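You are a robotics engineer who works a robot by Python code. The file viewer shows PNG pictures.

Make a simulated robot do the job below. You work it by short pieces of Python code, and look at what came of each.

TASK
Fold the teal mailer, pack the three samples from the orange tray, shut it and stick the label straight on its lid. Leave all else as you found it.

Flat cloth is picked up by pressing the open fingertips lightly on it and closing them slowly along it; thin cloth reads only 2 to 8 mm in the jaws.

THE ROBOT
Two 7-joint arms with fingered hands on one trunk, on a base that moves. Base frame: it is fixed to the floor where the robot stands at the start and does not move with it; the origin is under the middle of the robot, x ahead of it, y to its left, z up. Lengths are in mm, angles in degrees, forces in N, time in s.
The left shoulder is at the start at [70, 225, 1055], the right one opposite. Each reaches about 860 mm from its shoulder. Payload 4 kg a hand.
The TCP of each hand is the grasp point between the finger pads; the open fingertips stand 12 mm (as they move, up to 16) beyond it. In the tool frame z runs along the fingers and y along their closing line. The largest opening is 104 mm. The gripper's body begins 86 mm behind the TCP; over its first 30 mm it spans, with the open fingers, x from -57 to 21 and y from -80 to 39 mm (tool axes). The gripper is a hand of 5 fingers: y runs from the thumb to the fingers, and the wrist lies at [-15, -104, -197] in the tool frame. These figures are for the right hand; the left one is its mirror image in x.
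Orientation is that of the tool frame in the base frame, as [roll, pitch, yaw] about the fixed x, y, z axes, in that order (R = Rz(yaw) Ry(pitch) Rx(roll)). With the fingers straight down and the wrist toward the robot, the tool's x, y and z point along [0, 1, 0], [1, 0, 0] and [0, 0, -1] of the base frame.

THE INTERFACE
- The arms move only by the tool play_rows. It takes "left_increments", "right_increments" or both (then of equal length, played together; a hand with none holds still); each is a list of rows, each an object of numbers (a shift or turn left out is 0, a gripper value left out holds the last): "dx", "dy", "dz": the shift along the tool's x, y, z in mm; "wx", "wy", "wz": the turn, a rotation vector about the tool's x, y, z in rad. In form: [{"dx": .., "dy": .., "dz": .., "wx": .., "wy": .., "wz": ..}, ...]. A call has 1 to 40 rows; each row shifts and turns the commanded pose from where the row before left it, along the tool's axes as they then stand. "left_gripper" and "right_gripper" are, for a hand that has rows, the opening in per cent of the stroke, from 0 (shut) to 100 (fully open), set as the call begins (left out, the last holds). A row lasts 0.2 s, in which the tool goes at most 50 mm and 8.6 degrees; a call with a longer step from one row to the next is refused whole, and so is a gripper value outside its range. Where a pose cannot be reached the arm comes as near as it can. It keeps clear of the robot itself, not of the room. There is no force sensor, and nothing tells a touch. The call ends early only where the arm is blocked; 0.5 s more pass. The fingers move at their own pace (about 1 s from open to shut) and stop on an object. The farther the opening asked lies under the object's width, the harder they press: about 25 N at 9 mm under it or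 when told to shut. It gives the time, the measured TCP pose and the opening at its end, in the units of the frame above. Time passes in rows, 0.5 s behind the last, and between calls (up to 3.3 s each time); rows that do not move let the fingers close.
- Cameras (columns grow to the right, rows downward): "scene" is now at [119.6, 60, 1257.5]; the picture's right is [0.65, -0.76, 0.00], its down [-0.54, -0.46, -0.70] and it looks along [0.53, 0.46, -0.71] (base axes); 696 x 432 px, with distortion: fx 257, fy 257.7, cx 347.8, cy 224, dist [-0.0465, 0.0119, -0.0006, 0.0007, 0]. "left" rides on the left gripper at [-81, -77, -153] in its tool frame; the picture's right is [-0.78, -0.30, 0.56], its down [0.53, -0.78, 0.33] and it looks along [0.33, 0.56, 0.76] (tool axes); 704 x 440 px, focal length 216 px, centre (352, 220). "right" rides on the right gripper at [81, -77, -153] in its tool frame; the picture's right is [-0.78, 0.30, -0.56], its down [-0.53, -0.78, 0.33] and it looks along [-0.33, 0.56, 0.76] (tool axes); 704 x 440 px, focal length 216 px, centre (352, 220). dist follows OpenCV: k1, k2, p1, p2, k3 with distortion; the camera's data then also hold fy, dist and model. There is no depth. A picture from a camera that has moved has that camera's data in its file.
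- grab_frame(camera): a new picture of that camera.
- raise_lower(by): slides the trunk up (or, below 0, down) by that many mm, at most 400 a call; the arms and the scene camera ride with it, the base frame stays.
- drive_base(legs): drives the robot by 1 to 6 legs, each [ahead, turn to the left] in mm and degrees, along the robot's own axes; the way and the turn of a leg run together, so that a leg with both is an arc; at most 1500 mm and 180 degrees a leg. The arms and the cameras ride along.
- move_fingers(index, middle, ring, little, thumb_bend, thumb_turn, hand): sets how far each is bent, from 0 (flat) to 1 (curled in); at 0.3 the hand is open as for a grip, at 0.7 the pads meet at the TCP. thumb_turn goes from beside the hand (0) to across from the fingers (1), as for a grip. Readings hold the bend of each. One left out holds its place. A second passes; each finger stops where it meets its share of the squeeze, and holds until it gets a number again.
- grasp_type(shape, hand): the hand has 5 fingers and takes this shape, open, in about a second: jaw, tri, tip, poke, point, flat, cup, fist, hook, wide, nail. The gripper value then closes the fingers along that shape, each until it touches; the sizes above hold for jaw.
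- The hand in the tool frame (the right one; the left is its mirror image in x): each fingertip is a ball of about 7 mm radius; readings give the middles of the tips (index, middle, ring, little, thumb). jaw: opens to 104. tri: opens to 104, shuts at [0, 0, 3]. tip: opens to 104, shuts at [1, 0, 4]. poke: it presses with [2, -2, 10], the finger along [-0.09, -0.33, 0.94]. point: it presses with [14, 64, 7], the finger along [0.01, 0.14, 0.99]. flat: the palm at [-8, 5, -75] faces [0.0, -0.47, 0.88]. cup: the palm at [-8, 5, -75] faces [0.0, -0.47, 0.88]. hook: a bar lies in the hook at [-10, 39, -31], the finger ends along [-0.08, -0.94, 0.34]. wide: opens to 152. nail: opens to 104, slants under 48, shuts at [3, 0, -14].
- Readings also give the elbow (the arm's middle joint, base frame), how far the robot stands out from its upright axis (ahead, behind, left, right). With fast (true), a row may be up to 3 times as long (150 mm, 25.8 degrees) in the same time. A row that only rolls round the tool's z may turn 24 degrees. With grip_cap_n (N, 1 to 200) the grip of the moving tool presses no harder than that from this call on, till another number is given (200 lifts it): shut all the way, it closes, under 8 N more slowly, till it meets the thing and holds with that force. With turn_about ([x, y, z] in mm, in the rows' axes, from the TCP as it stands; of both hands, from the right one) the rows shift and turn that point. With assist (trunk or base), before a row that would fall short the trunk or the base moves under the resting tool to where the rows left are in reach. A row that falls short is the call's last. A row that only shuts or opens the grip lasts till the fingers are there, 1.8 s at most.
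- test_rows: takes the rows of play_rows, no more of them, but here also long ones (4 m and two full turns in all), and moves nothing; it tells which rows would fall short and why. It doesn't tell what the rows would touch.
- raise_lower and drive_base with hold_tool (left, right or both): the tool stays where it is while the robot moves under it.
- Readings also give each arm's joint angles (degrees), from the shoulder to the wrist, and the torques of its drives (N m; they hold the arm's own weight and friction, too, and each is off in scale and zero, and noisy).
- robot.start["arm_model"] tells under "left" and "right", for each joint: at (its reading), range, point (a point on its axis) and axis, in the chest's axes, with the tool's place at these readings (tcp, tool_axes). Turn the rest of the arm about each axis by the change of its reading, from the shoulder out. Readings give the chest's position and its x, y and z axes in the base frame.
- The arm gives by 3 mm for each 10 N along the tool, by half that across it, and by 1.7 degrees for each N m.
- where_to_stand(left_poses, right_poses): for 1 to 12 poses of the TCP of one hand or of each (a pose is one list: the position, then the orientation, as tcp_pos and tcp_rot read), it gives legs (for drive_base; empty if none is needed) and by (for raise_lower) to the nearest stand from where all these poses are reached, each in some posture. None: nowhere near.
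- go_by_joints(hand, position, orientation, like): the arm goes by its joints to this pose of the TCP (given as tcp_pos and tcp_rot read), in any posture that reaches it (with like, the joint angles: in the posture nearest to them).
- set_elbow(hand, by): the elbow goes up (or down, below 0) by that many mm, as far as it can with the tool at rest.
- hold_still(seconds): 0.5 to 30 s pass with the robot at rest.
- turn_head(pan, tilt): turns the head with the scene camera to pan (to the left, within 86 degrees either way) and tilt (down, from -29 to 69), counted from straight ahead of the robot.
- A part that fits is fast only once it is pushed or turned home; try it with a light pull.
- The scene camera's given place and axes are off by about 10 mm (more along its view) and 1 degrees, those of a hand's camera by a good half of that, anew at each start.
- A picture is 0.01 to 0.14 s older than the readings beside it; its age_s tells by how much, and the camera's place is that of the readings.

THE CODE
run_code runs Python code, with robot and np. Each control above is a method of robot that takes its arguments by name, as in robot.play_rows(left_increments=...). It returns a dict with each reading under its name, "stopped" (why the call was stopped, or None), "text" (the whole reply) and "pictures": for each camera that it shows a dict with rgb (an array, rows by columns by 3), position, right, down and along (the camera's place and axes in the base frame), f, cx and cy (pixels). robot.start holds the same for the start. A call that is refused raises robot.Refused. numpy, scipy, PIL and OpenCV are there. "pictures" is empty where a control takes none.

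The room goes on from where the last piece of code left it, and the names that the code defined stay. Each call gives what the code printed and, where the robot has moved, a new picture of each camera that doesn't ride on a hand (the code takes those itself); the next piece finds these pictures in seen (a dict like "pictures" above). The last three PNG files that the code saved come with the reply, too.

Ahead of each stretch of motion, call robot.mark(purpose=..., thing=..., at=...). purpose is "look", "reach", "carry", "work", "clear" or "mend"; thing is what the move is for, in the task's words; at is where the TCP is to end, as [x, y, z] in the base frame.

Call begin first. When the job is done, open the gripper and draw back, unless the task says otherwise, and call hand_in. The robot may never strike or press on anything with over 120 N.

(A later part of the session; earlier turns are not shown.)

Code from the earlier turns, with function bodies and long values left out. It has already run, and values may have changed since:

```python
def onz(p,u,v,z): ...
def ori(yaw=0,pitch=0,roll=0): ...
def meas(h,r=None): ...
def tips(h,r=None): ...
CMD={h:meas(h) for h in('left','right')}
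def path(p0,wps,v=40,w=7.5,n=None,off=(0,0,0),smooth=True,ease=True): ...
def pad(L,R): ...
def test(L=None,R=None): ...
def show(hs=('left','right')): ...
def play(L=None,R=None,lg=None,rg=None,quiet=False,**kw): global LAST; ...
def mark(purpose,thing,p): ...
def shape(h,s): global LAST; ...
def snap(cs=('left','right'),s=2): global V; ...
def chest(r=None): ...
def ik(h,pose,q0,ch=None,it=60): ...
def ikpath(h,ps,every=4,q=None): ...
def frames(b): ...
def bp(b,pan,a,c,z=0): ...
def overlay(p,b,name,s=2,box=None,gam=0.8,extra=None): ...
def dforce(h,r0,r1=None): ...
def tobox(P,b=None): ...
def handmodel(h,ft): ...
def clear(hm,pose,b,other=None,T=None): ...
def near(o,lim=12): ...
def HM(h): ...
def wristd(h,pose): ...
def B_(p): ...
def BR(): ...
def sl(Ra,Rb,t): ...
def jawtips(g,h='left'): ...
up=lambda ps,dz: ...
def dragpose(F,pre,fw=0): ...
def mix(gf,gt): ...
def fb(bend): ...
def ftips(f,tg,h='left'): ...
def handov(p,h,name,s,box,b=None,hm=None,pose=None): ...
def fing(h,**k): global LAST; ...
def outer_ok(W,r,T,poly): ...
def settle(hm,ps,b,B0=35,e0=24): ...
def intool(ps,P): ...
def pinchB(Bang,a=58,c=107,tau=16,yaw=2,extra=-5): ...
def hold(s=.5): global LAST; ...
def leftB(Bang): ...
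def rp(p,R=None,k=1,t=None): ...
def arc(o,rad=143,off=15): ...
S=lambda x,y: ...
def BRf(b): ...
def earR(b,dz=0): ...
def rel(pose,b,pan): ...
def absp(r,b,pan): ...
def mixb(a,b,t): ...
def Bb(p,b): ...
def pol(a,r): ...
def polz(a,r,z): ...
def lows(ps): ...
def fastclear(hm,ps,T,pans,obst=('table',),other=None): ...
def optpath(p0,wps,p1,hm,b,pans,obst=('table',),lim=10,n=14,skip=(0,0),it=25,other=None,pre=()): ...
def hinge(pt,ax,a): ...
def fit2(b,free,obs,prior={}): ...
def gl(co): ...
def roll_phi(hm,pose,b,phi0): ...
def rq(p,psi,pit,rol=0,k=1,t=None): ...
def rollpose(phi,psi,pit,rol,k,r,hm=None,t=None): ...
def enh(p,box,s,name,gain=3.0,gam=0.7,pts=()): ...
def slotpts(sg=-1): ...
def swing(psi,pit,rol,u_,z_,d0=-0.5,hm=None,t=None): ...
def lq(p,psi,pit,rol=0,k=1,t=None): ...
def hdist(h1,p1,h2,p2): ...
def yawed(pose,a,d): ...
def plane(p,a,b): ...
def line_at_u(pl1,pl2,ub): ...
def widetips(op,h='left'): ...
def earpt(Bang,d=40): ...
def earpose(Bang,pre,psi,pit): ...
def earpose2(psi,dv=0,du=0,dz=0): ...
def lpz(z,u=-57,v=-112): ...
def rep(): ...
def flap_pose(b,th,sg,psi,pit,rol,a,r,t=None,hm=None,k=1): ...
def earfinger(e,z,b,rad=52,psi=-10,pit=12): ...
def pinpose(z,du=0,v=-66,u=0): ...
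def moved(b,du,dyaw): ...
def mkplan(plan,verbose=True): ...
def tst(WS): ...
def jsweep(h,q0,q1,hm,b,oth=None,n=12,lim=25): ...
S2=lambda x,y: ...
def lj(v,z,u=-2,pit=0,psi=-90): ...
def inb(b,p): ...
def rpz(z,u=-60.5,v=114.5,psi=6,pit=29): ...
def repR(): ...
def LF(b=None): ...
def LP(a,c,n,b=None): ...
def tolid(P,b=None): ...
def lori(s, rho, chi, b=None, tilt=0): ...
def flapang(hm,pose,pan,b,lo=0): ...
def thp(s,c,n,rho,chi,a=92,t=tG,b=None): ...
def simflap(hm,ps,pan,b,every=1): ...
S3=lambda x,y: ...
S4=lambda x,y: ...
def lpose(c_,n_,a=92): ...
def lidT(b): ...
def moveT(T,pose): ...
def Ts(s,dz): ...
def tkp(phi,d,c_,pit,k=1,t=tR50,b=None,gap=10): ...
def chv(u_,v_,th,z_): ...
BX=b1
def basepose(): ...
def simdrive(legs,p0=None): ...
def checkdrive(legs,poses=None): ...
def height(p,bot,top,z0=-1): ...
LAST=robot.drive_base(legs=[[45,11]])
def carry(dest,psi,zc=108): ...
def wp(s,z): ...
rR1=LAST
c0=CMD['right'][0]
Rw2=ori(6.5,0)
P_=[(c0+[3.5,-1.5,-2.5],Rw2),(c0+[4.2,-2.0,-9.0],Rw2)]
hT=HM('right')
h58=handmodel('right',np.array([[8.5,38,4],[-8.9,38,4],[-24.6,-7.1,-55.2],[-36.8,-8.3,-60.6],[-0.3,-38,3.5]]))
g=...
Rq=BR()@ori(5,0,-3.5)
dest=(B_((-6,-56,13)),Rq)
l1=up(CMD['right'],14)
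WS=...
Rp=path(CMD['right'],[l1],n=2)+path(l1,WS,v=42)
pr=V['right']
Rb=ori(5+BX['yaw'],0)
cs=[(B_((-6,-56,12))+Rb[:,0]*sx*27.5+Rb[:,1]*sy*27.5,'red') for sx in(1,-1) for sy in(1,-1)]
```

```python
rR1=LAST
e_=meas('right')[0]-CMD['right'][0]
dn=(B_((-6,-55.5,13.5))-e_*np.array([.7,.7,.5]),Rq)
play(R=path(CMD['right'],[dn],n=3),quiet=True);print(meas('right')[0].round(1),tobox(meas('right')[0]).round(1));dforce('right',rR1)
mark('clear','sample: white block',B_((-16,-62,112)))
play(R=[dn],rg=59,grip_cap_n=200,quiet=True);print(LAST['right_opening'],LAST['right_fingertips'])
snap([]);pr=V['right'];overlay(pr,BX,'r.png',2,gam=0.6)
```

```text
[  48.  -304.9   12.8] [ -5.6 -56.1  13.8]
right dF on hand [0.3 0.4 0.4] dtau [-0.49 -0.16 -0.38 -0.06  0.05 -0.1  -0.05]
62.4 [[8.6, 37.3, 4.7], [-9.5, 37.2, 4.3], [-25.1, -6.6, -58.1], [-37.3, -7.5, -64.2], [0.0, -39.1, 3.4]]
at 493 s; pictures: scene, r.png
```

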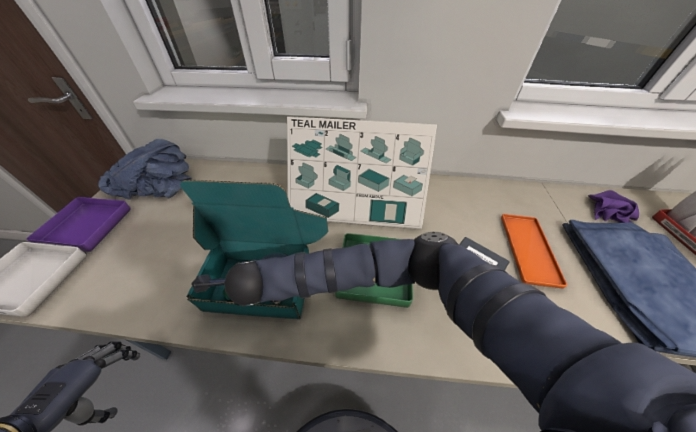

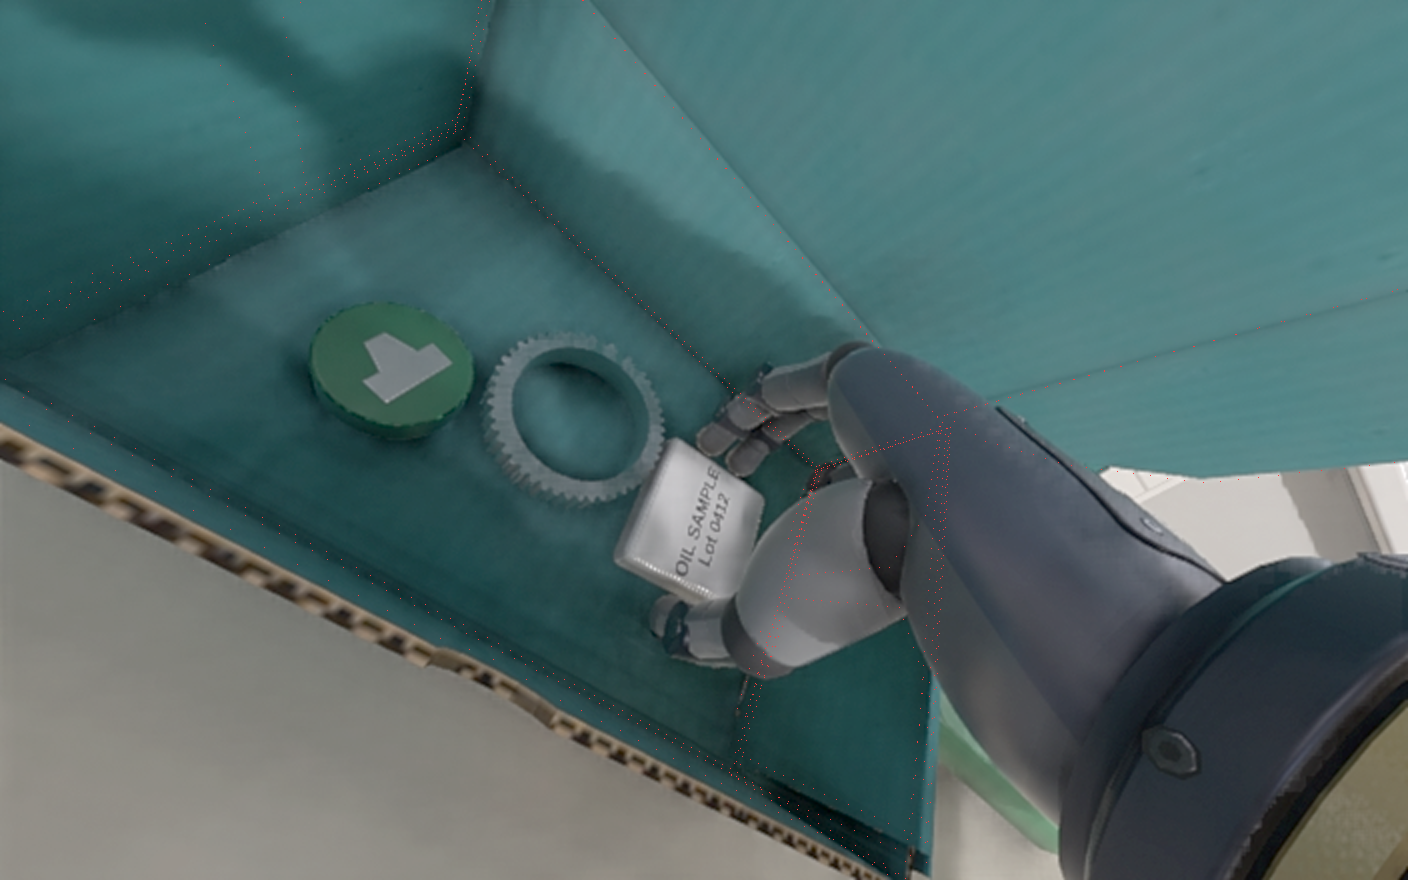

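```python
VL=dict(V)
cp,cR=chest();CH2=(cp+[0,0,90],cR)
def ikp(h,ps,q,ch,every=3):
    out=[]
    for i,g in enumerate(ps):
        q,e,el=ik(h,g,q,ch,it=15);out.append((i,q.round().astype(int).tolist(),round(float(e),1),el.round().astype(int).tolist()))
    for k in out[::every]+out[-1:]: print('  ',k)
    return q
tL0=jawtips(3,'left');tL35=jawtips(35,'left');hL0=handmodel('left',tL0);hL35=handmodel('left',tL35)
def bstate(lam,phi,Bv): return dict(BX,B=Bv,lid=90+lam-Bv,tuck=phi,dR=103)
def pinchpose(lam,phi,p,Bv,d=50,c_=-50):
    b=bstate(lam,phi,Bv);R_=BR()@ori(0,p);return (bp(b,'tuck',302+d,c_,-1.5)-R_@np.array([0,0,3.]),R_),b
def tippose(lam,phi,p,Bv,d,c_=-50,t=tL35):
    b=bstate(lam,phi,Bv);R_=BR()@ori(0,p);return (bp(b,'tuck',302+d,c_+11,-9.5)-R_@t[1],R_),b
P1=[(5,5,10,90),(-2,30,32,88),(-12,60,42,86),(-22,90,46,86),(-25,108,48,86)]
P2=[(-10,102,46,86,49),(20,98,44,86,46),(45,98,42,85,43),(58,102,40,84,41),(66,102,40,84,40),(74,98,40,84,39)]
WS=[pinchpose(*k)[0] for k in P1]+[tippose(*k)[0] for k in P2]
for k in P1: g,b=pinchpose(*k);print(k,tobox(g[0]).round(),near(clear(hL0,g,b),12))
for k in P2: g,b=tippose(*k);print(k,tobox(g[0]).round(),near(clear(hL35,g,b),12),'tip',tobox(bp(b,'tuck',372,0,-1.5)).round(1))
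aboveL=up(WS[0],45)
parkL2=up(CMD['left'],90)
PA=path(parkL2,[(np.array([-70,-150,260.]),ori(0,14)),(np.array([30,-270,330.]),WS[0][1]),aboveL,WS[0]],v=45)
q=ikp('left',PA,LAST['left_joint angles'],CH2);print()
q=ikp('left',path(WS[0],WS[1:],v=25),q,CH2,2)
```

```text
(5, 5, 10, 90) [ 54. -50. 276.] {'tuck': (0.1, 'indexT')}
(-2, 30, 32, 88) [ 59. -50. 271.] {'tuck': (0.1, 'indexT')}
(-12, 60, 42, 86) [ 74. -50. 256.] {'tuck': (-0.1, 'indexT')}
(-22, 90, 46, 86) [ 89. -50. 234.] {'tuck': (-0.9, 'indexT')}
(-25, 108, 48, 86) [ 93. -50. 218.] {'tuck': (-3.5, 'thumb3')}
(-10, 102, 46, 86, 49) [ 38. -50. 212.] {'tuck': (-0.5, 'middleT')} tip [ 37.8   0.  219.1]
(20, 98, 44, 86, 46) [-35. -50. 186.] {'tuck': (-0.5, 'middleT')} tip [-30.9   0.  182. ]
(45, 98, 42, 85, 43) [-76. -50. 137.] {'tuck': (-0.5, 'middleT')} tip [-64.3   0.  124.2]
(58, 102, 40, 84, 41) [-85. -50. 105.] {'tuck': (-0.5, 'middleT')} tip [-65.8   0.   87.8]
(66, 102, 40, 84, 40) [-90. -50.  84.] {'lid': (9.8, 'middle2'), 'tuck': (-0.5, 'middleT')} tip [-66.2  -0.   66.7]
(74, 98, 40, 84, 39) [-94. -50.  65.] {'F': (3.3, 'indexT'), 'lid': (7.3, 'middle2'), 'tuck': (-0.9, 'middle2')} tip [-68.5   0.   46.3]
   (0, [-56, 32, 41, 139, 58, -45, -10], 0.0, [-632, -160, 313])
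   (3, [-27, 41, 31, 144, 50, -70, 9], 10.0, [-523, -94, 255])
   (6, [19, 56, -11, 144, 44, -86, 40], 10.6, [-364, -5, 310])
   (9, [56, 41, -46, 132, 40, -97, 53], 0.0, [-209, -37, 347])
   (12, [58, 39, -59, 121, 33, -85, 56], 0.0, [-196, -46, 347])
   (12, [58, 39, -59, 121, 33, -85, 56], 0.0, [-196, -46, 347])

   (0, [57, 40, -60, 124, 28, -82, 58], 0.0, [-205, -41, 345])
   (2, [49, 44, -63, 129, 6, -73, 65], 0.0, [-238, -33, 322])
   (4, [39, 43, -64, 124, -20, -61, 74], 0.0, [-267, -44, 286])
   (6, [31, 41, -63, 119, -34, -55, 81], 0.0, [-288, -56, 262])
   (8, [25, 45, -63, 127, -36, -58, 80], 0.0, [-321, -47, 261])
   (10, [17, 48, -63, 132, -42, -60, 81], 0.0, [-358, -42, 260])
   (12, [9, 50, -63, 133, -50, -60, 85], 0.0, [-393, -43, 260])
   (14, [3, 50, -64, 129, -57, -58, 90], 0.0, [-415, -49, 255])
   (16, [-1, 48, -64, 122, -64, -55, 97], 0.0, [-427, -61, 245])
   (17, [-2, 47, -63, 120, -66, -54, 98], 0.0, [-431, -65, 242])
at 493 s; pictures: none, as the robot has not moved
```

```python
tT=np.array([[8.7,40,4.5],[-9.3,40,4.3],[-25.1,-6.9,-55.5],[-36.8,-7.7,-61.5],[0,-41.5,3.4]]);hTr=handmodel('right',tT)
RH2,CH2a=68,-6
planR=[(205,-24),(161,-24),(160,0),(152,24),(137,40),(117,48),(96,47),(73,39)]
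WSR=[thp(-1,c_,n_,RH2,CH2a+(6 if c_<100 else 0),a=100,t=tT) for c_,n_ in planR]
PS=path(WSR[0],WSR[1:],v=7)
lo=0;hl=(hL0,WS[0])
for i,g in enumerate(PS):
    fa=flapang(hTr,g,'dR',BX,lo);lo=fa[0]
    if i%3==0 or i==len(PS)-1: print(i,fa,{k:v for k,v in near(clear(hTr,g,dict(BX,dR=lo),hl),45).items() if k!='dR'})
tT0=np.array([[8.7,9,4.5],[-9.3,9,4.3],[-25.1,-6.9,-55.5],[-36.8,-7.7,-61.5],[0,-10,3.4]])
print('shut',near(clear(handmodel('right',tT0),(LP(100,-72,0),WSR[-1][1]),dict(BX,dR=177),hl),15))
R0_=up(CMD['right'],90)
outR=thp(-1,232,0,RH2,CH2a,a=100,t=tT)
PE=path(R0_,[(B_((-20,-110,125)),sl(R0_[1],outR[1],.12)),(B_((5,-215,160)),sl(R0_[1],outR[1],.6)),outR,WSR[0]],v=42)
PA=path(parkL2,[(np.array([-45,-115,225.]),ori(5,12)),(np.array([20,-225,325.]),WS[0][1]),aboveL],v=42)
a_,b_,n_=pad(PA,PE);hL45=handmodel('left',jawtips(45,'left'))
for x,y in zip(a_,b_): print(near(clear(hL45,x,BX),25),near(clear(hTr,y,BX,(hL45,x)),25),round(wristd('left',up(x,-90))))
tT30=np.array([[8.7,23,4.5],[-9.3,23,4.3],[-25.1,-6.9,-55.5],[-36.8,-7.7,-61.5],[0,-24,3.4]]);hT30=handmodel('right',tT30)
def pinR(z,psi=80,pit=35,u_=-42,v_=-117.5,t=tT30):
    R_=BR()@ori(psi,pit);return (B_((u_,v_,z))-R_@((t[0]+t[1])/2),R_)
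PP=path(WSR[-1],[thp(-1,150,45,RH2,0,a=100,t=tT),(B_((-10,-190,140)),sl(WSR[-1][1],pinR(0)[1],.6)),pinR(105),pinR(84)],v=35)
q=ikp('right',PE,LAST['right_joint angles'],CH2);q=ikp('right',PS,q,CH2,8);q=ikp('right',PP,q,CH2)
for k in P2: g,b=tippose(*k);print(k,near(clear(hT30,pinR(84),b,(hL35,g)),30))
```

```text
0 (np.float64(0.0), 'thumbT', [100.0, -201.0, -24.0], 24.7) {'card': (25.9, 'middle1')}
3 (np.float64(0.0), 'thumbT', [100.0, -180.0, -25.0], 14.8) {'card': (26.2, 'middle1')}
6 (np.float64(0.0), 'thumb2', [109.0, -182.0, -20.0], 9.0) {'card': (29.1, 'middle1')}
9 (np.float64(10.0), 'thumb3', [107.0, -175.0, -12.0], 0.5) {'lid': (42.1, 'thumbT')}
12 (np.float64(33.0), 'thumbT', [100.0, -158.0, -11.0], 0.0) {'lid': (40.9, 'thumbT')}
15 (np.float64(57.0), 'thumbT', [100.0, -158.0, -11.0], 0.4) {'lid': (41.1, 'indexT')}
18 (np.float64(81.0), 'thumbT', [100.0, -158.0, -11.0], 0.8) {'lid': (25.2, 'indexT')}
21 (np.float64(108.0), 'thumbT', [100.0, -157.0, -11.0], 0.6) {'lid': (23.9, 'indexT'), 'tuck': (42.0, 'index2')}
24 (np.float64(132.0), 'thumbT', [100.0, -160.0, -11.0], 0.5) {'lid': (10.6, 'ring2'), 'tuck': (39.2, 'index1')}
26 (np.float64(142.0), 'thumbT', [100.0, -162.0, -11.0], 0.8) {'lid': (2.5, 'ring2'), 'tuck': (38.4, 'index1')}
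shut {'lid': (-2.0, 'ring2'), 'dR': (-2.0, 'ring2')}
{} {'lid': (15.9, 'middle1')} 271
{} {'lid': (23.9, 'middle1'), 'dR': (21.2, 'middle1')} 269
{} {'dR': (19.5, 'middle1')} 269
{} {'dR': (16.6, 'middle1')} 270
{} {} 271
{} {} 269
{} {'dR': (24.8, 'indexT')} 263
{} {} 259
{} {} 264
{} {} 280
{} {} 305
{} {} 335
{} {} 348
   (0, [62, 3, -92, 96, 25, -95, 98], 0.0, [13, -656, 323])
   (3, [55, 32, -86, 122, 16, -79, 104], 0.0, [-1, -822, 313])
   (6, [42, 52, -74, 125, 11, -45, 107], 0.0, [-65, -930, 318])
   (9, [37, 52, -65, 104, 20, -8, 106], 0.0, [-76, -934, 309])
   (11, [43, 46, -69, 95, 26, -4, 103], 0.0, [-51, -902, 304])
   (0, [42, 45, -68, 95, 28, -4, 101], 0.0, [-51, -899, 302])
   (8, [36, 38, -60, 96, 32, -11, 90], 0.0, [-63, -869, 264])
   (16, [23, 32, -49, 103, 27, -19, 84], 0.0, [-109, -854, 220])
   (24, [16, 16, -40, 102, 13, -27, 82], 0.0, [-154, -776, 174])
   (26, [16, 14, -41, 100, 13, -28, 81], 0.0, [-151, -767, 173])
   (0, [16, 17, -40, 102, 15, -27, 81], 0.0, [-152, -786, 176])
   (3, [16, 33, -43, 108, 23, -18, 77], 0.0, [-142, -870, 210])
   (6, [22, 44, -55, 109, 23, -7, 66], 0.0, [-118, -914, 253])
   (9, [29, 49, -68, 110, 18, 0, 57], 0.0, [-97, -929, 283])
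   (12, [39, 45, -81, 109, 10, -2, 48], 0.0, [-63, -901, 289])
   (15, [42, 40, -87, 103, 5, 0, 42], 0.0, [-49, -875, 283])
   (15, [42, 40, -87, 103, 5, 0, 42], 0.0, [-49, -875, 283])
(-10, 102, 46, 86, 49) {'F': (25.6, 'indexT'), 'eFR': (2.7, 'middleT'), 'oR': (0.1, 'middleT'), 'sR': (-0.2, 'indexT'), 'iR': (0.2, 'indexT')}
(20, 98, 44, 86, 46) {'F': (25.6, 'indexT'), 'eFR': (2.7, 'middleT'), 'dR': (26.2, 'middle1'), 'oR': (0.1, 'middleT'), 'sR': (-0.2, 'indexT'), 'iR': (0.2, 'indexT')}
(45, 98, 42, 85, 43) {'F': (25.6, 'indexT'), 'tuck': (16.9, 'index1'), 'eFR': (2.7, 'middleT'), 'dR': (10.7, 'middle2'), 'oR': (0.1, 'middleT'), 'sR': (-0.2, 'indexT'), 'iR': (0.2, 'indexT')}
(58, 102, 40, 84, 41) {'F': (25.6, 'indexT'), 'lid': (9.3, 'middle1'), 'tuck': (8.1, 'index2'), 'eFR': (2.7, 'middleT'), 'dR': (5.3, 'middle2'), 'oR': (0.1, 'middleT'), 'sR': (-0.2, 'indexT'), 'iR': (0.2, 'indexT')}
(66, 102, 40, 84, 40) {'F': (25.6, 'indexT'), 'lid': (2.0, 'middle2'), 'tuck': (7.2, 'index2'), 'eFR': (2.7, 'middleT'), 'dR': (1.7, 'middle2'), 'oR': (0.1, 'middleT'), 'sR': (-0.2, 'indexT'), 'iR': (0.2, 'indexT')}
(74, 98, 40, 84, 39) {'F': (25.6, 'indexT'), 'lid': (-1.8, 'middle2'), 'tuck': (8.2, 'index2'), 'eFR': (2.7, 'middleT'), 'dR': (-2.1, 'middle2'), 'oR': (0.1, 'middleT'), 'sR': (-0.2, 'indexT'), 'iR': (0.2, 'indexT')}
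at 493 s; pictures: none, as the robot has not moved
```

```python
RH2,CH2a=48,-4
WSR=[thp(-1,c_,n_,RH2,CH2a+(4 if c_<100 else 0),a=98,t=tT) for c_,n_ in planR]
PS=path(WSR[0],WSR[1:],v=7)
lo=0
for i,g in enumerate(PS):
    fa=flapang(hTr,g,'dR',BX,lo);lo=fa[0]
    if i%3==0 or i==len(PS)-1: print(i,fa,{k:v for k,v in near(clear(hTr,g,dict(BX,dR=lo),hl),45).items() if k!='dR'})
print('shut',near(clear(handmodel('right',tT0),(LP(100,-72,0),WSR[-1][1]),dict(BX,dR=177),hl),45))
outR=thp(-1,232,0,RH2,CH2a,a=104,t=tT)
PE=path(R0_,[(B_((-24,-110,125)),sl(R0_[1],outR[1],.12)),(B_((0,-215,160)),sl(R0_[1],outR[1],.6)),outR,WSR[0]],v=42)
print([near(clear(hTr,y,BX),20) for y in PE])
for psi,pit in [(88,46),(88,52)]:
    pin=pinR(84,psi,pit,-55,-118)
    print([near({k:v for k,v in clear(hT30,pin,tippose(*k_)[1],(hL35,tippose(*k_)[0])).items() if k in('lid','dR','tuck','hand','green')},35) for k_ in P2[2:]])
PP=path(WSR[-1],[thp(-1,150,45,RH2,0,a=100,t=tT),(B_((-15,-190,140)),sl(WSR[-1][1],pin[1],.6)),up(pin,22),pin],v=35)
q=ikp('right',PE,LAST['right_joint angles'],CH2);q=ikp('right',PS,q,CH2,8);q=ikp('right',PP,q,CH2,2)
```

```text
0 (np.float64(0.0), 'thumbT', [98.0, -201.0, -24.0], 24.6) {'card': (28.6, 'middle1')}
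3 (np.float64(0.0), 'thumb3', [102.0, -184.0, -24.0], 14.6) {'card': (28.9, 'middle1')}
6 (np.float64(0.0), 'thumb2', [113.0, -178.0, -19.0], 6.7) {'card': (32.3, 'middle1')}
9 (np.float64(13.0), 'thumb2', [113.0, -176.0, -13.0], 1.1) {'lid': (42.1, 'thumbT')}
12 (np.float64(34.0), 'thumbT', [98.0, -158.0, -11.0], 0.1) {'lid': (40.9, 'thumbT')}
15 (np.float64(58.0), 'thumbT', [98.0, -158.0, -11.0], 0.3) {'lid': (40.6, 'indexT')}
18 (np.float64(82.0), 'thumbT', [98.0, -159.0, -11.0], 0.6) {'lid': (24.8, 'indexT')}
21 (np.float64(108.0), 'thumbT', [98.0, -157.0, -11.0], 0.3) {'lid': (24.0, 'indexT'), 'tuck': (36.2, 'index1')}
24 (np.float64(132.0), 'thumbT', [98.0, -161.0, -11.0], 0.7) {'lid': (10.3, 'ring2'), 'tuck': (28.7, 'index1'), 'hand': (41.1, 'cam/cam')}
26 (np.float64(142.0), 'thumbT', [98.0, -162.0, -11.0], 0.8) {'lid': (2.1, 'ring2'), 'tuck': (24.6, 'palm'), 'hand': (39.7, 'cam/cam')}
shut {'lid': (-1.6, 'ring2'), 'tuck': (13.5, 'index1'), 'dR': (-1.6, 'ring2'), 'hand': (39.1, 'cam/cam')}
[{'lid': (18.2, 'middle1')}, {}, {}, {}, {}, {}, {}, {}, {}, {}]
[{'tuck': (18.4, 'middle2'), 'dR': (15.4, 'middle2'), 'green': (34.0, 'thumb2')}, {'lid': (20.5, 'middle1'), 'tuck': (10.0, 'index2'), 'dR': (9.6, 'middle2'), 'green': (34.0, 'thumb2')}, {'lid': (10.3, 'middle2'), 'tuck': (5.2, 'indexT'), 'dR': (5.5, 'middle2'), 'green': (34.0, 'thumb2')}, {'lid': (2.5, 'middle2'), 'tuck': (5.1, 'indexT'), 'dR': (1.4, 'middle2'), 'green': (34.0, 'thumb2')}]
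[{'tuck': (22.4, 'middle2'), 'dR': (17.4, 'middle2'), 'green': (27.5, 'wrist')}, {'lid': (24.9, 'middle1'), 'tuck': (11.2, 'index3'), 'dR': (11.5, 'middle2'), 'green': (27.5, 'wrist')}, {'lid': (14.1, 'middle2'), 'tuck': (5.2, 'indexT'), 'dR': (7.5, 'middle2'), 'green': (27.5, 'wrist')}, {'lid': (4.6, 'middle2'), 'tuck': (5.1, 'indexT'), 'dR': (3.4, 'middle2'), 'green': (27.5, 'wrist')}]
   (0, [62, 2, -93, 95, 25, -96, 98], 0.0, [12, -651, 324])
   (3, [57, 33, -88, 124, 17, -82, 104], 0.0, [4, -825, 322])
   (6, [49, 51, -75, 121, 18, -48, 103], 0.0, [-45, -922, 336])
   (9, [49, 45, -70, 104, 26, -31, 97], 0.0, [-33, -896, 322])
   (9, [49, 45, -70, 104, 26, -31, 97], 0.0, [-33, -896, 322])
   (0, [48, 44, -69, 104, 26, -32, 96], 0.0, [-34, -892, 317])
   (8, [41, 36, -60, 104, 23, -39, 91], 0.0, [-44, -856, 276])
   (16, [31, 31, -55, 111, 15, -47, 89], 0.0, [-76, -838, 236])
   (24, [28, 18, -51, 106, 5, -53, 89], 0.0, [-94, -771, 203])
   (26, [28, 16, -51, 105, 5, -53, 88], 0.0, [-93, -761, 202])
   (0, [27, 19, -50, 107, 7, -53, 87], 0.0, [-96, -780, 203])
   (2, [23, 29, -47, 114, 12, -49, 85], 0.0, [-110, -841, 213])
   (4, [21, 37, -49, 115, 12, -33, 78], 0.0, [-121, -881, 228])
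   (6, [18, 42, -51, 114, 9, -17, 71], 0.0, [-131, -909, 241])
   (8, [18, 46, -55, 112, 5, -2, 65], 0.0, [-134, -924, 252])
   (10, [20, 46, -61, 107, 0, 10, 59], 0.0, [-126, -922, 255])
   (12, [24, 41, -67, 101, -7, 18, 54], 0.0, [-110, -896, 245])
   (14, [27, 36, -70, 91, -13, 28, 49], 0.0, [-99, -869, 235])
   (15, [26, 35, -70, 89, -14, 30, 48], 0.0, [-103, -864, 229])
at 493 s; pictures: none, as the robot has not moved
```

```python
planR[-1]=(77,39)
WSR=[thp(-1,c_,n_,RH2,CH2a+(4 if c_<100 else 0),a=98,t=tT) for c_,n_ in planR]
mark('clear','sample: white block',R0_[0])
LAST=robot.raise_lower(by=90);print(LAST['stopped'],chest()[0].round())
for h in('left','right'): CMD[h]=meas(h)
snap([]);VM=dict(V)
PE=path(CMD['right'],[(B_((-24,-110,125)),sl(R0_[1],outR[1],.12)),(B_((0,-215,160)),sl(R0_[1],outR[1],.6)),outR,WSR[0]],n=13)
PA=path(CMD['left'],[(np.array([-45,-115,225.]),ori(5,12)),(np.array([20,-225,328.]),WS[0][1]),aboveL],n=13)
test(L=PA,R=PE)
enh(VM['right'],(130,120,480,400),3,'a.png',1.4,gam=0.8)
```

```text
None [-393. -524.  479.]
13 rows: every row is in reach
left fingertips at the last pose, as now bent (base frame): [[812.0, 132.0, 1110.0], [805.0, 148.0, 1110.0], [800.0, 163.0, 1114.0], [791.0, 175.0, 1127.0], [726.0, 108.0, 1096.0]]
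right fingertips at the last pose, as now bent (base frame): [[922.0, 25.0, 972.0], [928.0, 14.0, 959.0], [906.0, -54.0, 983.0], [911.0, -66.0, 979.0], [855.0, -12.0, 959.0]]
at 495 s; pictures: scene, a.png
```

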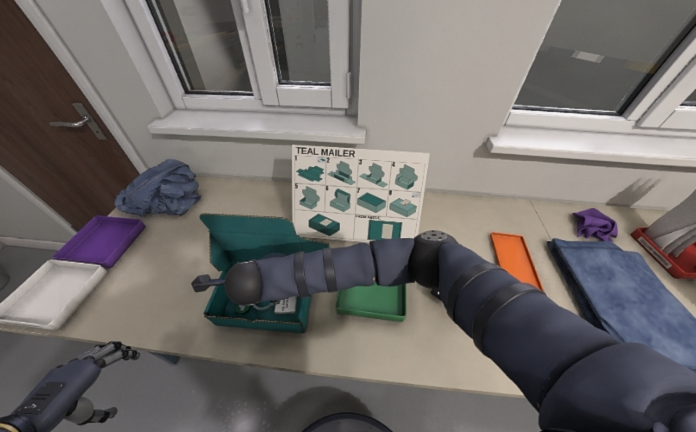

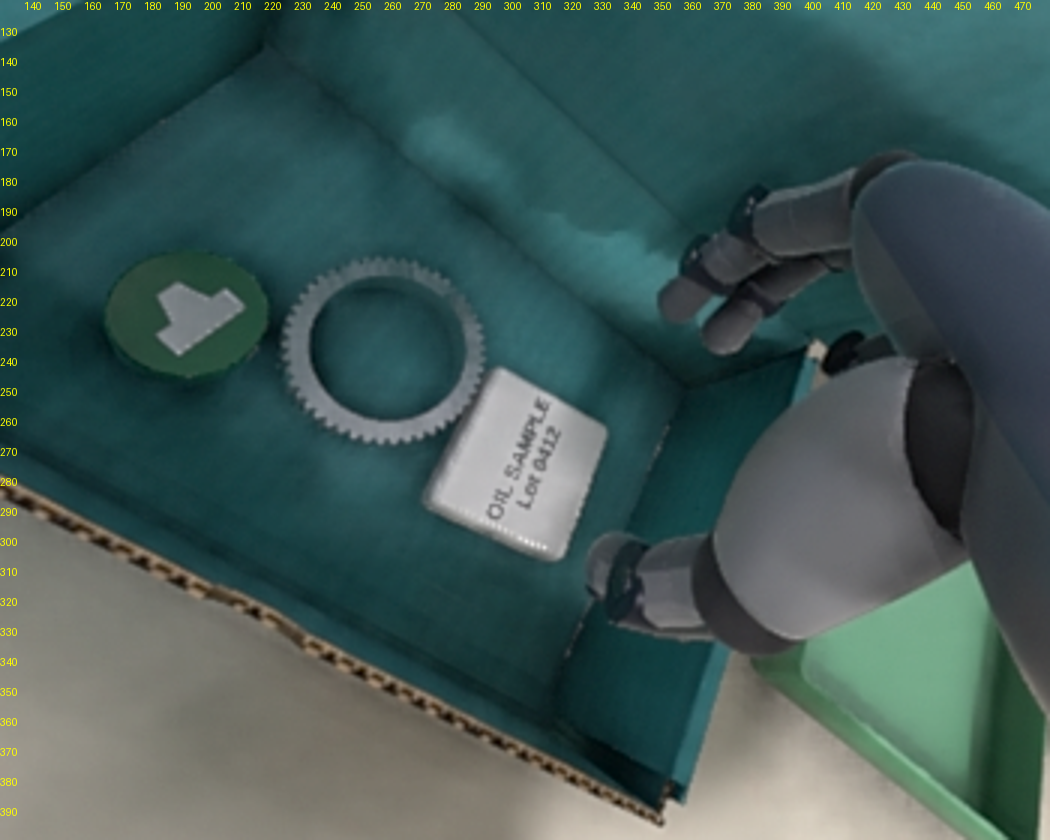

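```python
pr=VM['right']
print('block',[tobox(onz(pr,*q,12.5)).round() for q in [(295.5,241),(332,263),(317,306.5),(270,286)]],'disc',tobox(onz(pr,191.5,224,11)).round(),'wall foot R',[tobox(onz(pr,*q,0)).round() for q in [(350,265),(320,333)]],'L',tobox(onz(pr,183,160,0)).round())
mark('reach','teal mailer: tuck flap and right dust flap',aboveL[0])
play(L=PA,R=PE,lg=45,rg=64)
snap([]);overlay(V['left'],BX,'l.png',2);overlay(V['right'],BX,'r.png',2);overlay(V['scene'],BX,'scene.png',4,(130,120,400,360))
```

```text
block [array([ 19., -26.,  14.]), array([ 24., -80.,  14.]), array([-29., -87.,  13.]), array([-36., -30.,  14.])] disc [-27.  61.  12.] wall foot R [array([  43., -111.,    1.]), array([ -48., -111.,    1.])] L [ 23. 111.   1.]
t 498.0 rows 13 chest z 1265.6
left tcp [ 108.  -295.7  321.2] err [0.3 0.3 1.6] rot err [0.1 0.2 0.3] open 46.4 jaw elbow [-175.  -91.  306.]
   tips [[138.4, -300.4, 322.9], [137.2, -283.1, 321.7], [137.0, -266.8, 326.4], [135.1, -250.9, 338.7], [77.7, -297.5, 313.4]]
   q [51.7, 28.1, -40.5, 121.2, 30.6, -98.9, 42.9] tau [15.21, 1.9, 4.34, 1.61, -0.76, 1.05, 0.03]
right tcp [ 190.9 -447.7  179.7] err [-1.3 -0.9  0.1] rot err [-0.1 -0.1  0.1] open 66.6 tri elbow [ -18. -897.  357.]
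   tips [[229.9, -434.5, 186.8], [232.0, -446.1, 173.8], [189.6, -505.7, 197.4], [190.3, -518.2, 194.3], [150.4, -449.9, 174.0]]
   q [57.7, 46.7, -81.9, 103.8, 20.1, -28.2, 109.4] tau [12.89, 3.36, 6.74, 2.29, -0.59, 0.77, 0.04]
at 498 s; pictures: scene, l.png, r.png, scene.png
```

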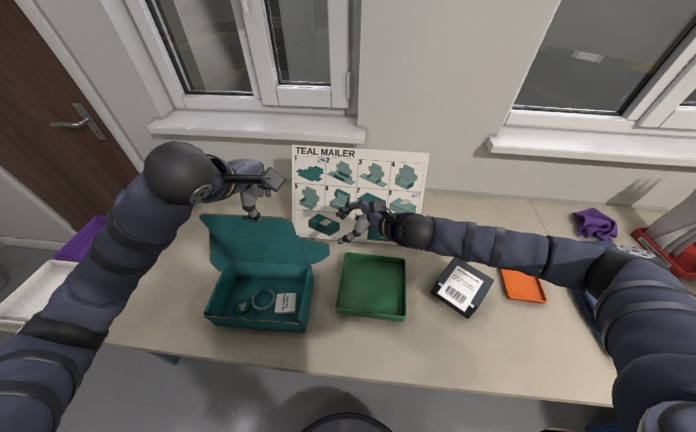

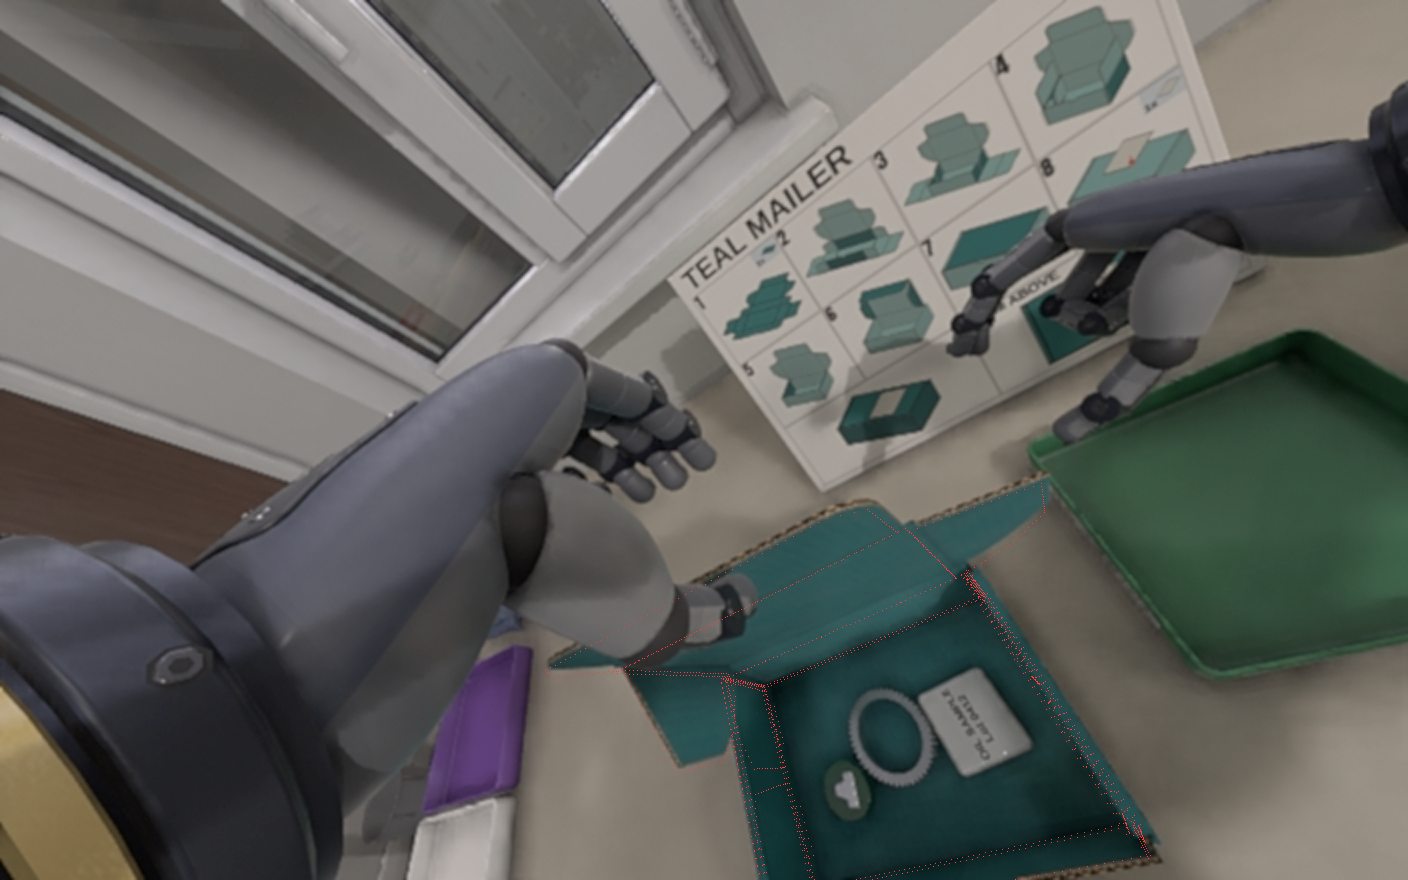

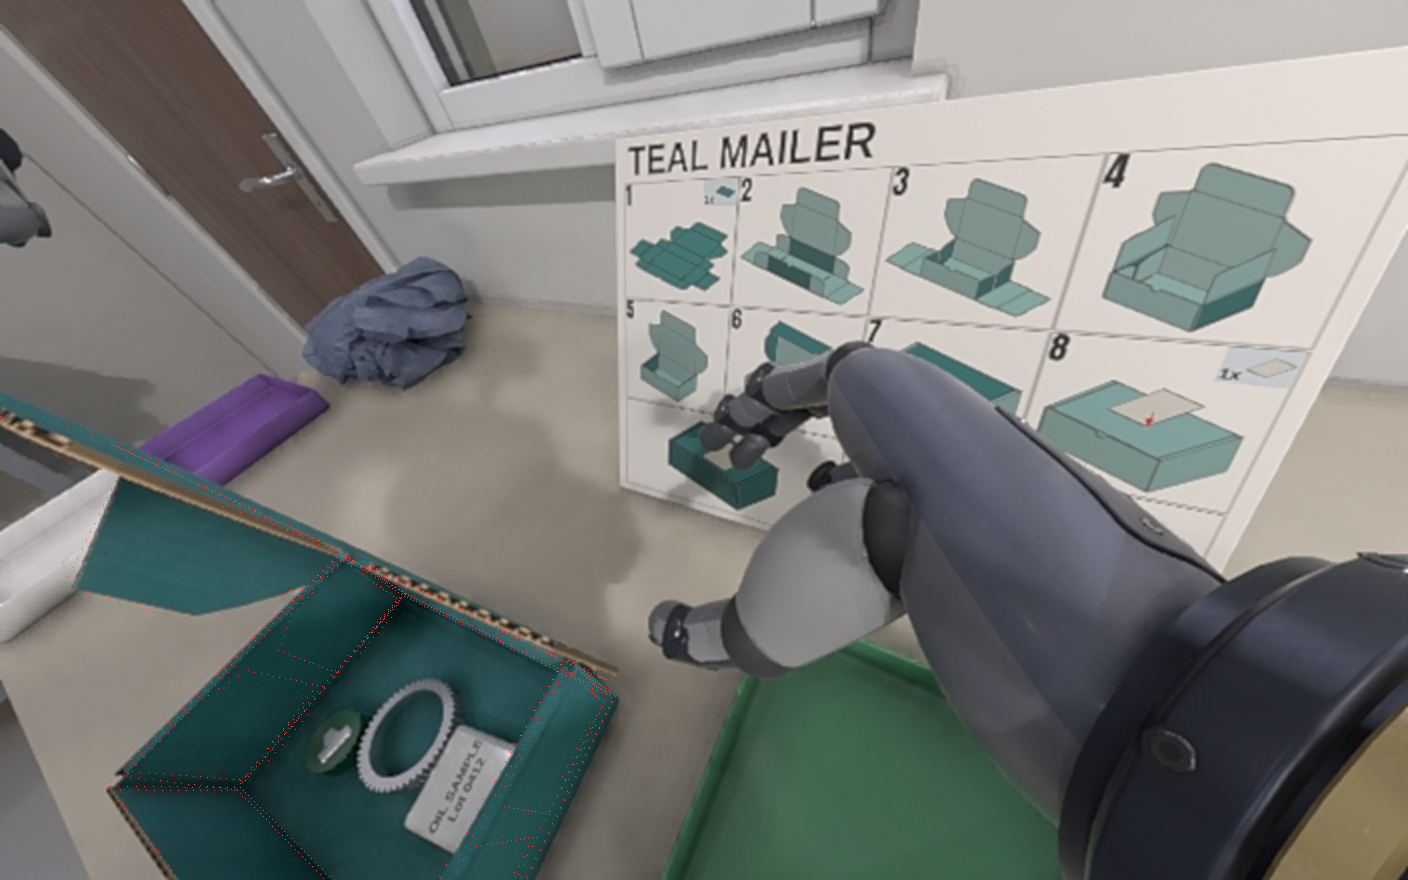

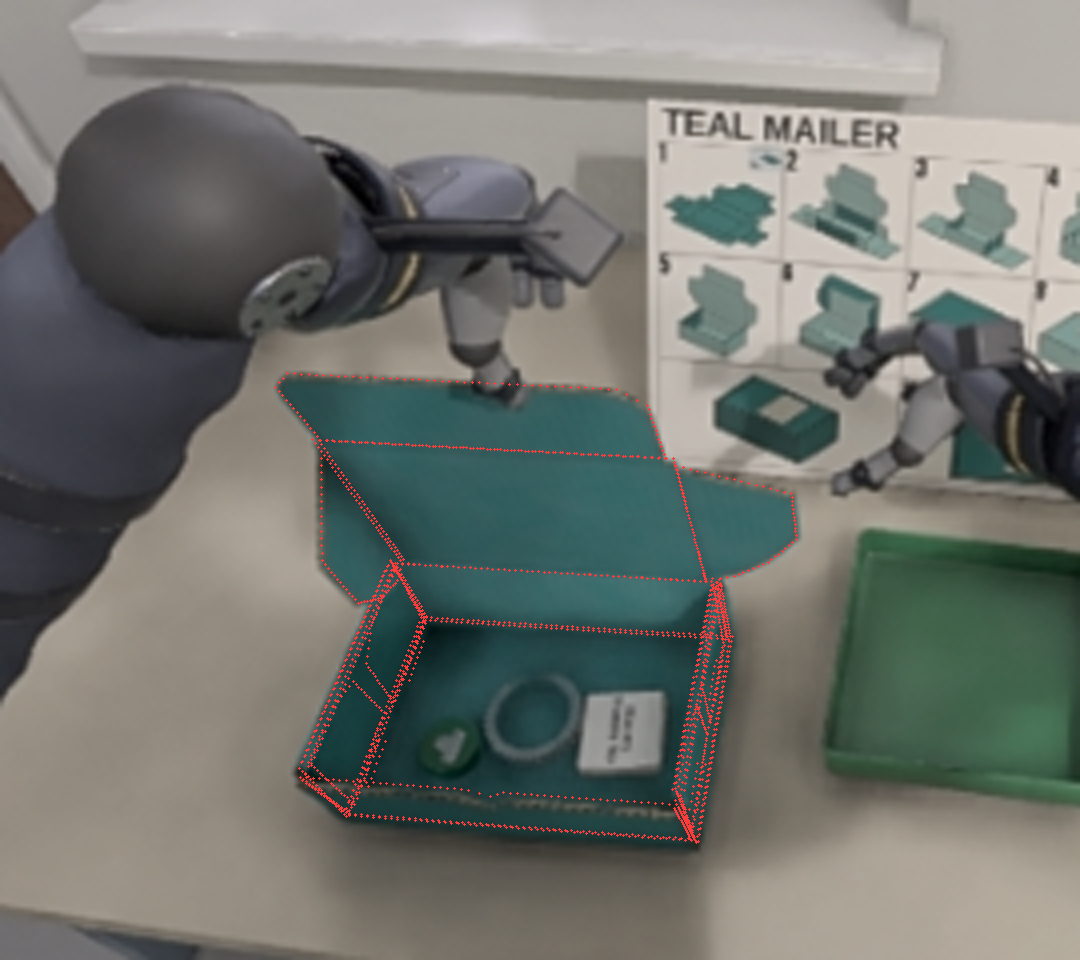

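```python
import inspect, linecache
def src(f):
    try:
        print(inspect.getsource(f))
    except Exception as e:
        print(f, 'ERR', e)
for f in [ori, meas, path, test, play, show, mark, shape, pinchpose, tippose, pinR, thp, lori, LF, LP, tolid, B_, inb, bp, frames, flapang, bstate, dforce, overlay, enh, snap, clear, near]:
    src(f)
print(BX)
print('P1',P1); print('P2',P2); print('planR',planR)
```

```text
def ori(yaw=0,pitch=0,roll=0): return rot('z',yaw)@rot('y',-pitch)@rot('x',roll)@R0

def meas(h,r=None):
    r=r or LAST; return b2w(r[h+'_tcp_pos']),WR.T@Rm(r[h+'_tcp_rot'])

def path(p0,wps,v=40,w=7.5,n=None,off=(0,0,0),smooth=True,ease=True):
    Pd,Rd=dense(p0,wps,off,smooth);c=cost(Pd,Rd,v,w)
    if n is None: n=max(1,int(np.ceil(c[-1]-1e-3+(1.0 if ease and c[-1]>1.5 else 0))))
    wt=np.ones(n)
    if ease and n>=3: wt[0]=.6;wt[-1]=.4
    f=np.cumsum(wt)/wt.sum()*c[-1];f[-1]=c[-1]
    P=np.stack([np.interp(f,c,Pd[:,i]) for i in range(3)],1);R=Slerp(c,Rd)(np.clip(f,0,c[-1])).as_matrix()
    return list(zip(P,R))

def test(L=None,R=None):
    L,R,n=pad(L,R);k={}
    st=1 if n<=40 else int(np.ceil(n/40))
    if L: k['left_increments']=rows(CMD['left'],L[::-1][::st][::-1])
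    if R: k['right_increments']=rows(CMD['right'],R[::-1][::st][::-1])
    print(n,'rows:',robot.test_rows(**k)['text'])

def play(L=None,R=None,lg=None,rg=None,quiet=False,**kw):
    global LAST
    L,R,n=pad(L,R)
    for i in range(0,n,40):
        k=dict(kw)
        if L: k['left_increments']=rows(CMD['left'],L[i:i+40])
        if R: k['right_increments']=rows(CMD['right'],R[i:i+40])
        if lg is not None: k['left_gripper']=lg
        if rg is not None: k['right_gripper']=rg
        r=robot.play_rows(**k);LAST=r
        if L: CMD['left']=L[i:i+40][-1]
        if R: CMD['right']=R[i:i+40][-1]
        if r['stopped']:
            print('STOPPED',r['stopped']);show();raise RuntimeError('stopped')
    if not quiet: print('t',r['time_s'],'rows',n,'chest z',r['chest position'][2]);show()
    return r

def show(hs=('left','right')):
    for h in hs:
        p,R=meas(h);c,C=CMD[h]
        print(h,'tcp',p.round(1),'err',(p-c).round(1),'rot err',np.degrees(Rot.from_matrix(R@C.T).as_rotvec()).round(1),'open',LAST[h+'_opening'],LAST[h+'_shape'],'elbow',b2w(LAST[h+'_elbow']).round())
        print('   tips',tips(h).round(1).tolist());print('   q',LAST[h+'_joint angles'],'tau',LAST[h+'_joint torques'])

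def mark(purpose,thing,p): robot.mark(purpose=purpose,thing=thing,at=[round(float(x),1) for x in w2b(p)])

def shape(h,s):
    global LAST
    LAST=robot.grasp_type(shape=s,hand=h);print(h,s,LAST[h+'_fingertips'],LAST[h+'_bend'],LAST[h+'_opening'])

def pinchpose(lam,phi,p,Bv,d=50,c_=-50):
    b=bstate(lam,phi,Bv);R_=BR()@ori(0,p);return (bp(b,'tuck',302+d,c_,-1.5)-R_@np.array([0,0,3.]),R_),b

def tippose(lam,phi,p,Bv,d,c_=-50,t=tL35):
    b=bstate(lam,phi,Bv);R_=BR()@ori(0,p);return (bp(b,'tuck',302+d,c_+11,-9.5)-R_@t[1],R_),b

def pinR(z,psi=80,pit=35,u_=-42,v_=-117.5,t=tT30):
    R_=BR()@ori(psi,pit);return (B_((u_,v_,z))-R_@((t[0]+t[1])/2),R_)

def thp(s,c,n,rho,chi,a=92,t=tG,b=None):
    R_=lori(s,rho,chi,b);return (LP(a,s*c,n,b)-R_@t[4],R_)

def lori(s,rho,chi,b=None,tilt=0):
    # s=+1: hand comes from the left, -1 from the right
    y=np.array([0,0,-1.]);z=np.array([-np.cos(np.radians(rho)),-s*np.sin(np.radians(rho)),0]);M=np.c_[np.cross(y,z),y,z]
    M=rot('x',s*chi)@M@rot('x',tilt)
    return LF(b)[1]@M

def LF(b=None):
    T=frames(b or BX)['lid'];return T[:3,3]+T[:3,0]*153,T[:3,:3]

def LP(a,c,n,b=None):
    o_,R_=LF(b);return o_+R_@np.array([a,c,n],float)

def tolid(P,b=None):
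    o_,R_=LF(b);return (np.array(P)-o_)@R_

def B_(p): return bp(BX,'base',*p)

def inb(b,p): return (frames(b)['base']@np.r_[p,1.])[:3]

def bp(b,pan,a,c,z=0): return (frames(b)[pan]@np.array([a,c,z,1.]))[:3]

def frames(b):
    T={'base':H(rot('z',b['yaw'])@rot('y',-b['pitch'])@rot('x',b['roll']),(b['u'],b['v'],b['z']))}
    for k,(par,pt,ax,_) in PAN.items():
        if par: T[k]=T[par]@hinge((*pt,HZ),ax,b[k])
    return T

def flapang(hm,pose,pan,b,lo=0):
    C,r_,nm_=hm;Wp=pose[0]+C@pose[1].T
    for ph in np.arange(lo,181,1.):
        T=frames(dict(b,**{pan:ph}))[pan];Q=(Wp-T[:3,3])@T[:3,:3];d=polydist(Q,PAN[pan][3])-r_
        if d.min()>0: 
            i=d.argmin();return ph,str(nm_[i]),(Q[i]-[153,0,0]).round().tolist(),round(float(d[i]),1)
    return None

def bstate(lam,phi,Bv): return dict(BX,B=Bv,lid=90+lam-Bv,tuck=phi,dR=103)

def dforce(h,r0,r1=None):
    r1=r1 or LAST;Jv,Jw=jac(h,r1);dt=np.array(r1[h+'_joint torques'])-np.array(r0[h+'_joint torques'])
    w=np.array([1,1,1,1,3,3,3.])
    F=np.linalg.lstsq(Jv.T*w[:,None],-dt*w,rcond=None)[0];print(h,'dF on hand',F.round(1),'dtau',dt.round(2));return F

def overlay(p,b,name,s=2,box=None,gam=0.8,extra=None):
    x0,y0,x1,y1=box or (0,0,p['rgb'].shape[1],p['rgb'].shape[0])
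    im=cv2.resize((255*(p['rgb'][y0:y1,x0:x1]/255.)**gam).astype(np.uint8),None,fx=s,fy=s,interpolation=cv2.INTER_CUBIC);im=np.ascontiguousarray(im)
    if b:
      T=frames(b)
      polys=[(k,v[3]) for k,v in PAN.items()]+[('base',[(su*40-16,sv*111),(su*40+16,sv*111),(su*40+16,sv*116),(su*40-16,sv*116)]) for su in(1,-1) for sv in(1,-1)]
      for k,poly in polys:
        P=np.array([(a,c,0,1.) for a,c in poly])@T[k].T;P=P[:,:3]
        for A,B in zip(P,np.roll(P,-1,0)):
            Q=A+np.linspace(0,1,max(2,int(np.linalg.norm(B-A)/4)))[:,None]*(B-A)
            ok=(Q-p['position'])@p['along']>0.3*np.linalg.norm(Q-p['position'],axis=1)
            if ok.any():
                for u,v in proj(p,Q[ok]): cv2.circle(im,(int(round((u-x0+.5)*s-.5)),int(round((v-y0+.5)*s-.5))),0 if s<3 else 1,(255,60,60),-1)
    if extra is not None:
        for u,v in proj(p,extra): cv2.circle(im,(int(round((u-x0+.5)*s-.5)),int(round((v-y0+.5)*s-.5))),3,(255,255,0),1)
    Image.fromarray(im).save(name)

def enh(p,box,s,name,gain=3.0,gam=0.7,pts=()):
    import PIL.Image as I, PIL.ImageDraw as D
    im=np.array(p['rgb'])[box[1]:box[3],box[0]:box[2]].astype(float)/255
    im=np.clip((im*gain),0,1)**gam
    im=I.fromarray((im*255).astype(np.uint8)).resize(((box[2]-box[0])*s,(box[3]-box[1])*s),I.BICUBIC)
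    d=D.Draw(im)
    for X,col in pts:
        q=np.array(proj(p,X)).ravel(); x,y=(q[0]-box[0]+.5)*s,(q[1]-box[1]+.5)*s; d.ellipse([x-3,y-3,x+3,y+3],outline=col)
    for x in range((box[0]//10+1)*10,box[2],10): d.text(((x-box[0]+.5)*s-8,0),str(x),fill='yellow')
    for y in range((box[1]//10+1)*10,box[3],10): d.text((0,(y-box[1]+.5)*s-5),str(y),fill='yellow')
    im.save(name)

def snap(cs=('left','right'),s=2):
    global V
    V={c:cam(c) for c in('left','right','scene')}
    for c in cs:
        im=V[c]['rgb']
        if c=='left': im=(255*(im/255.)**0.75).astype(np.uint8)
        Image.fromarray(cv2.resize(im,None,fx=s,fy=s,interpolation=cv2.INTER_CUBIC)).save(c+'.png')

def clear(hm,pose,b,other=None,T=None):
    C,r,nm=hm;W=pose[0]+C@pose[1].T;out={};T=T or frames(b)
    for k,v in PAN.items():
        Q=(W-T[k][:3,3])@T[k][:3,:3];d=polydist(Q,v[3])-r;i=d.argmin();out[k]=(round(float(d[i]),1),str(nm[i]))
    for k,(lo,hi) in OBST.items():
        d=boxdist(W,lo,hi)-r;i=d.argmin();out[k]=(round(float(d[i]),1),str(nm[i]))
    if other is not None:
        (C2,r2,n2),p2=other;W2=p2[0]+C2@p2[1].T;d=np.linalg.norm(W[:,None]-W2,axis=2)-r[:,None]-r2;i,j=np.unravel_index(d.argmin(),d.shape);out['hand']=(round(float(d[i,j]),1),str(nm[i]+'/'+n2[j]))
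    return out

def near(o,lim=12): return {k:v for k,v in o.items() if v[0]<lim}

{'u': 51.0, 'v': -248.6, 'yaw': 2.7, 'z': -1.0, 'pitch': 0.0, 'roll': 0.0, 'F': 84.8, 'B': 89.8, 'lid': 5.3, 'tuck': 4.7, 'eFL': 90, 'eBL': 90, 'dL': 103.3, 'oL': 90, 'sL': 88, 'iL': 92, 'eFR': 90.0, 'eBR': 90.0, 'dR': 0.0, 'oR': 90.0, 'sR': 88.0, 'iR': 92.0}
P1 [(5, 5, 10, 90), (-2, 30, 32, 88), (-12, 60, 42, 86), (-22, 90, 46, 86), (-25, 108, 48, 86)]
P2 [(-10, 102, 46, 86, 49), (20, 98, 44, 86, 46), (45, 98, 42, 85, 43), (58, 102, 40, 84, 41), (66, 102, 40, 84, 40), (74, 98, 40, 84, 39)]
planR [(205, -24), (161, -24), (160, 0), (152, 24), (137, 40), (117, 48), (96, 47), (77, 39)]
at 498 s; pictures: none, as the robot has not moved
```

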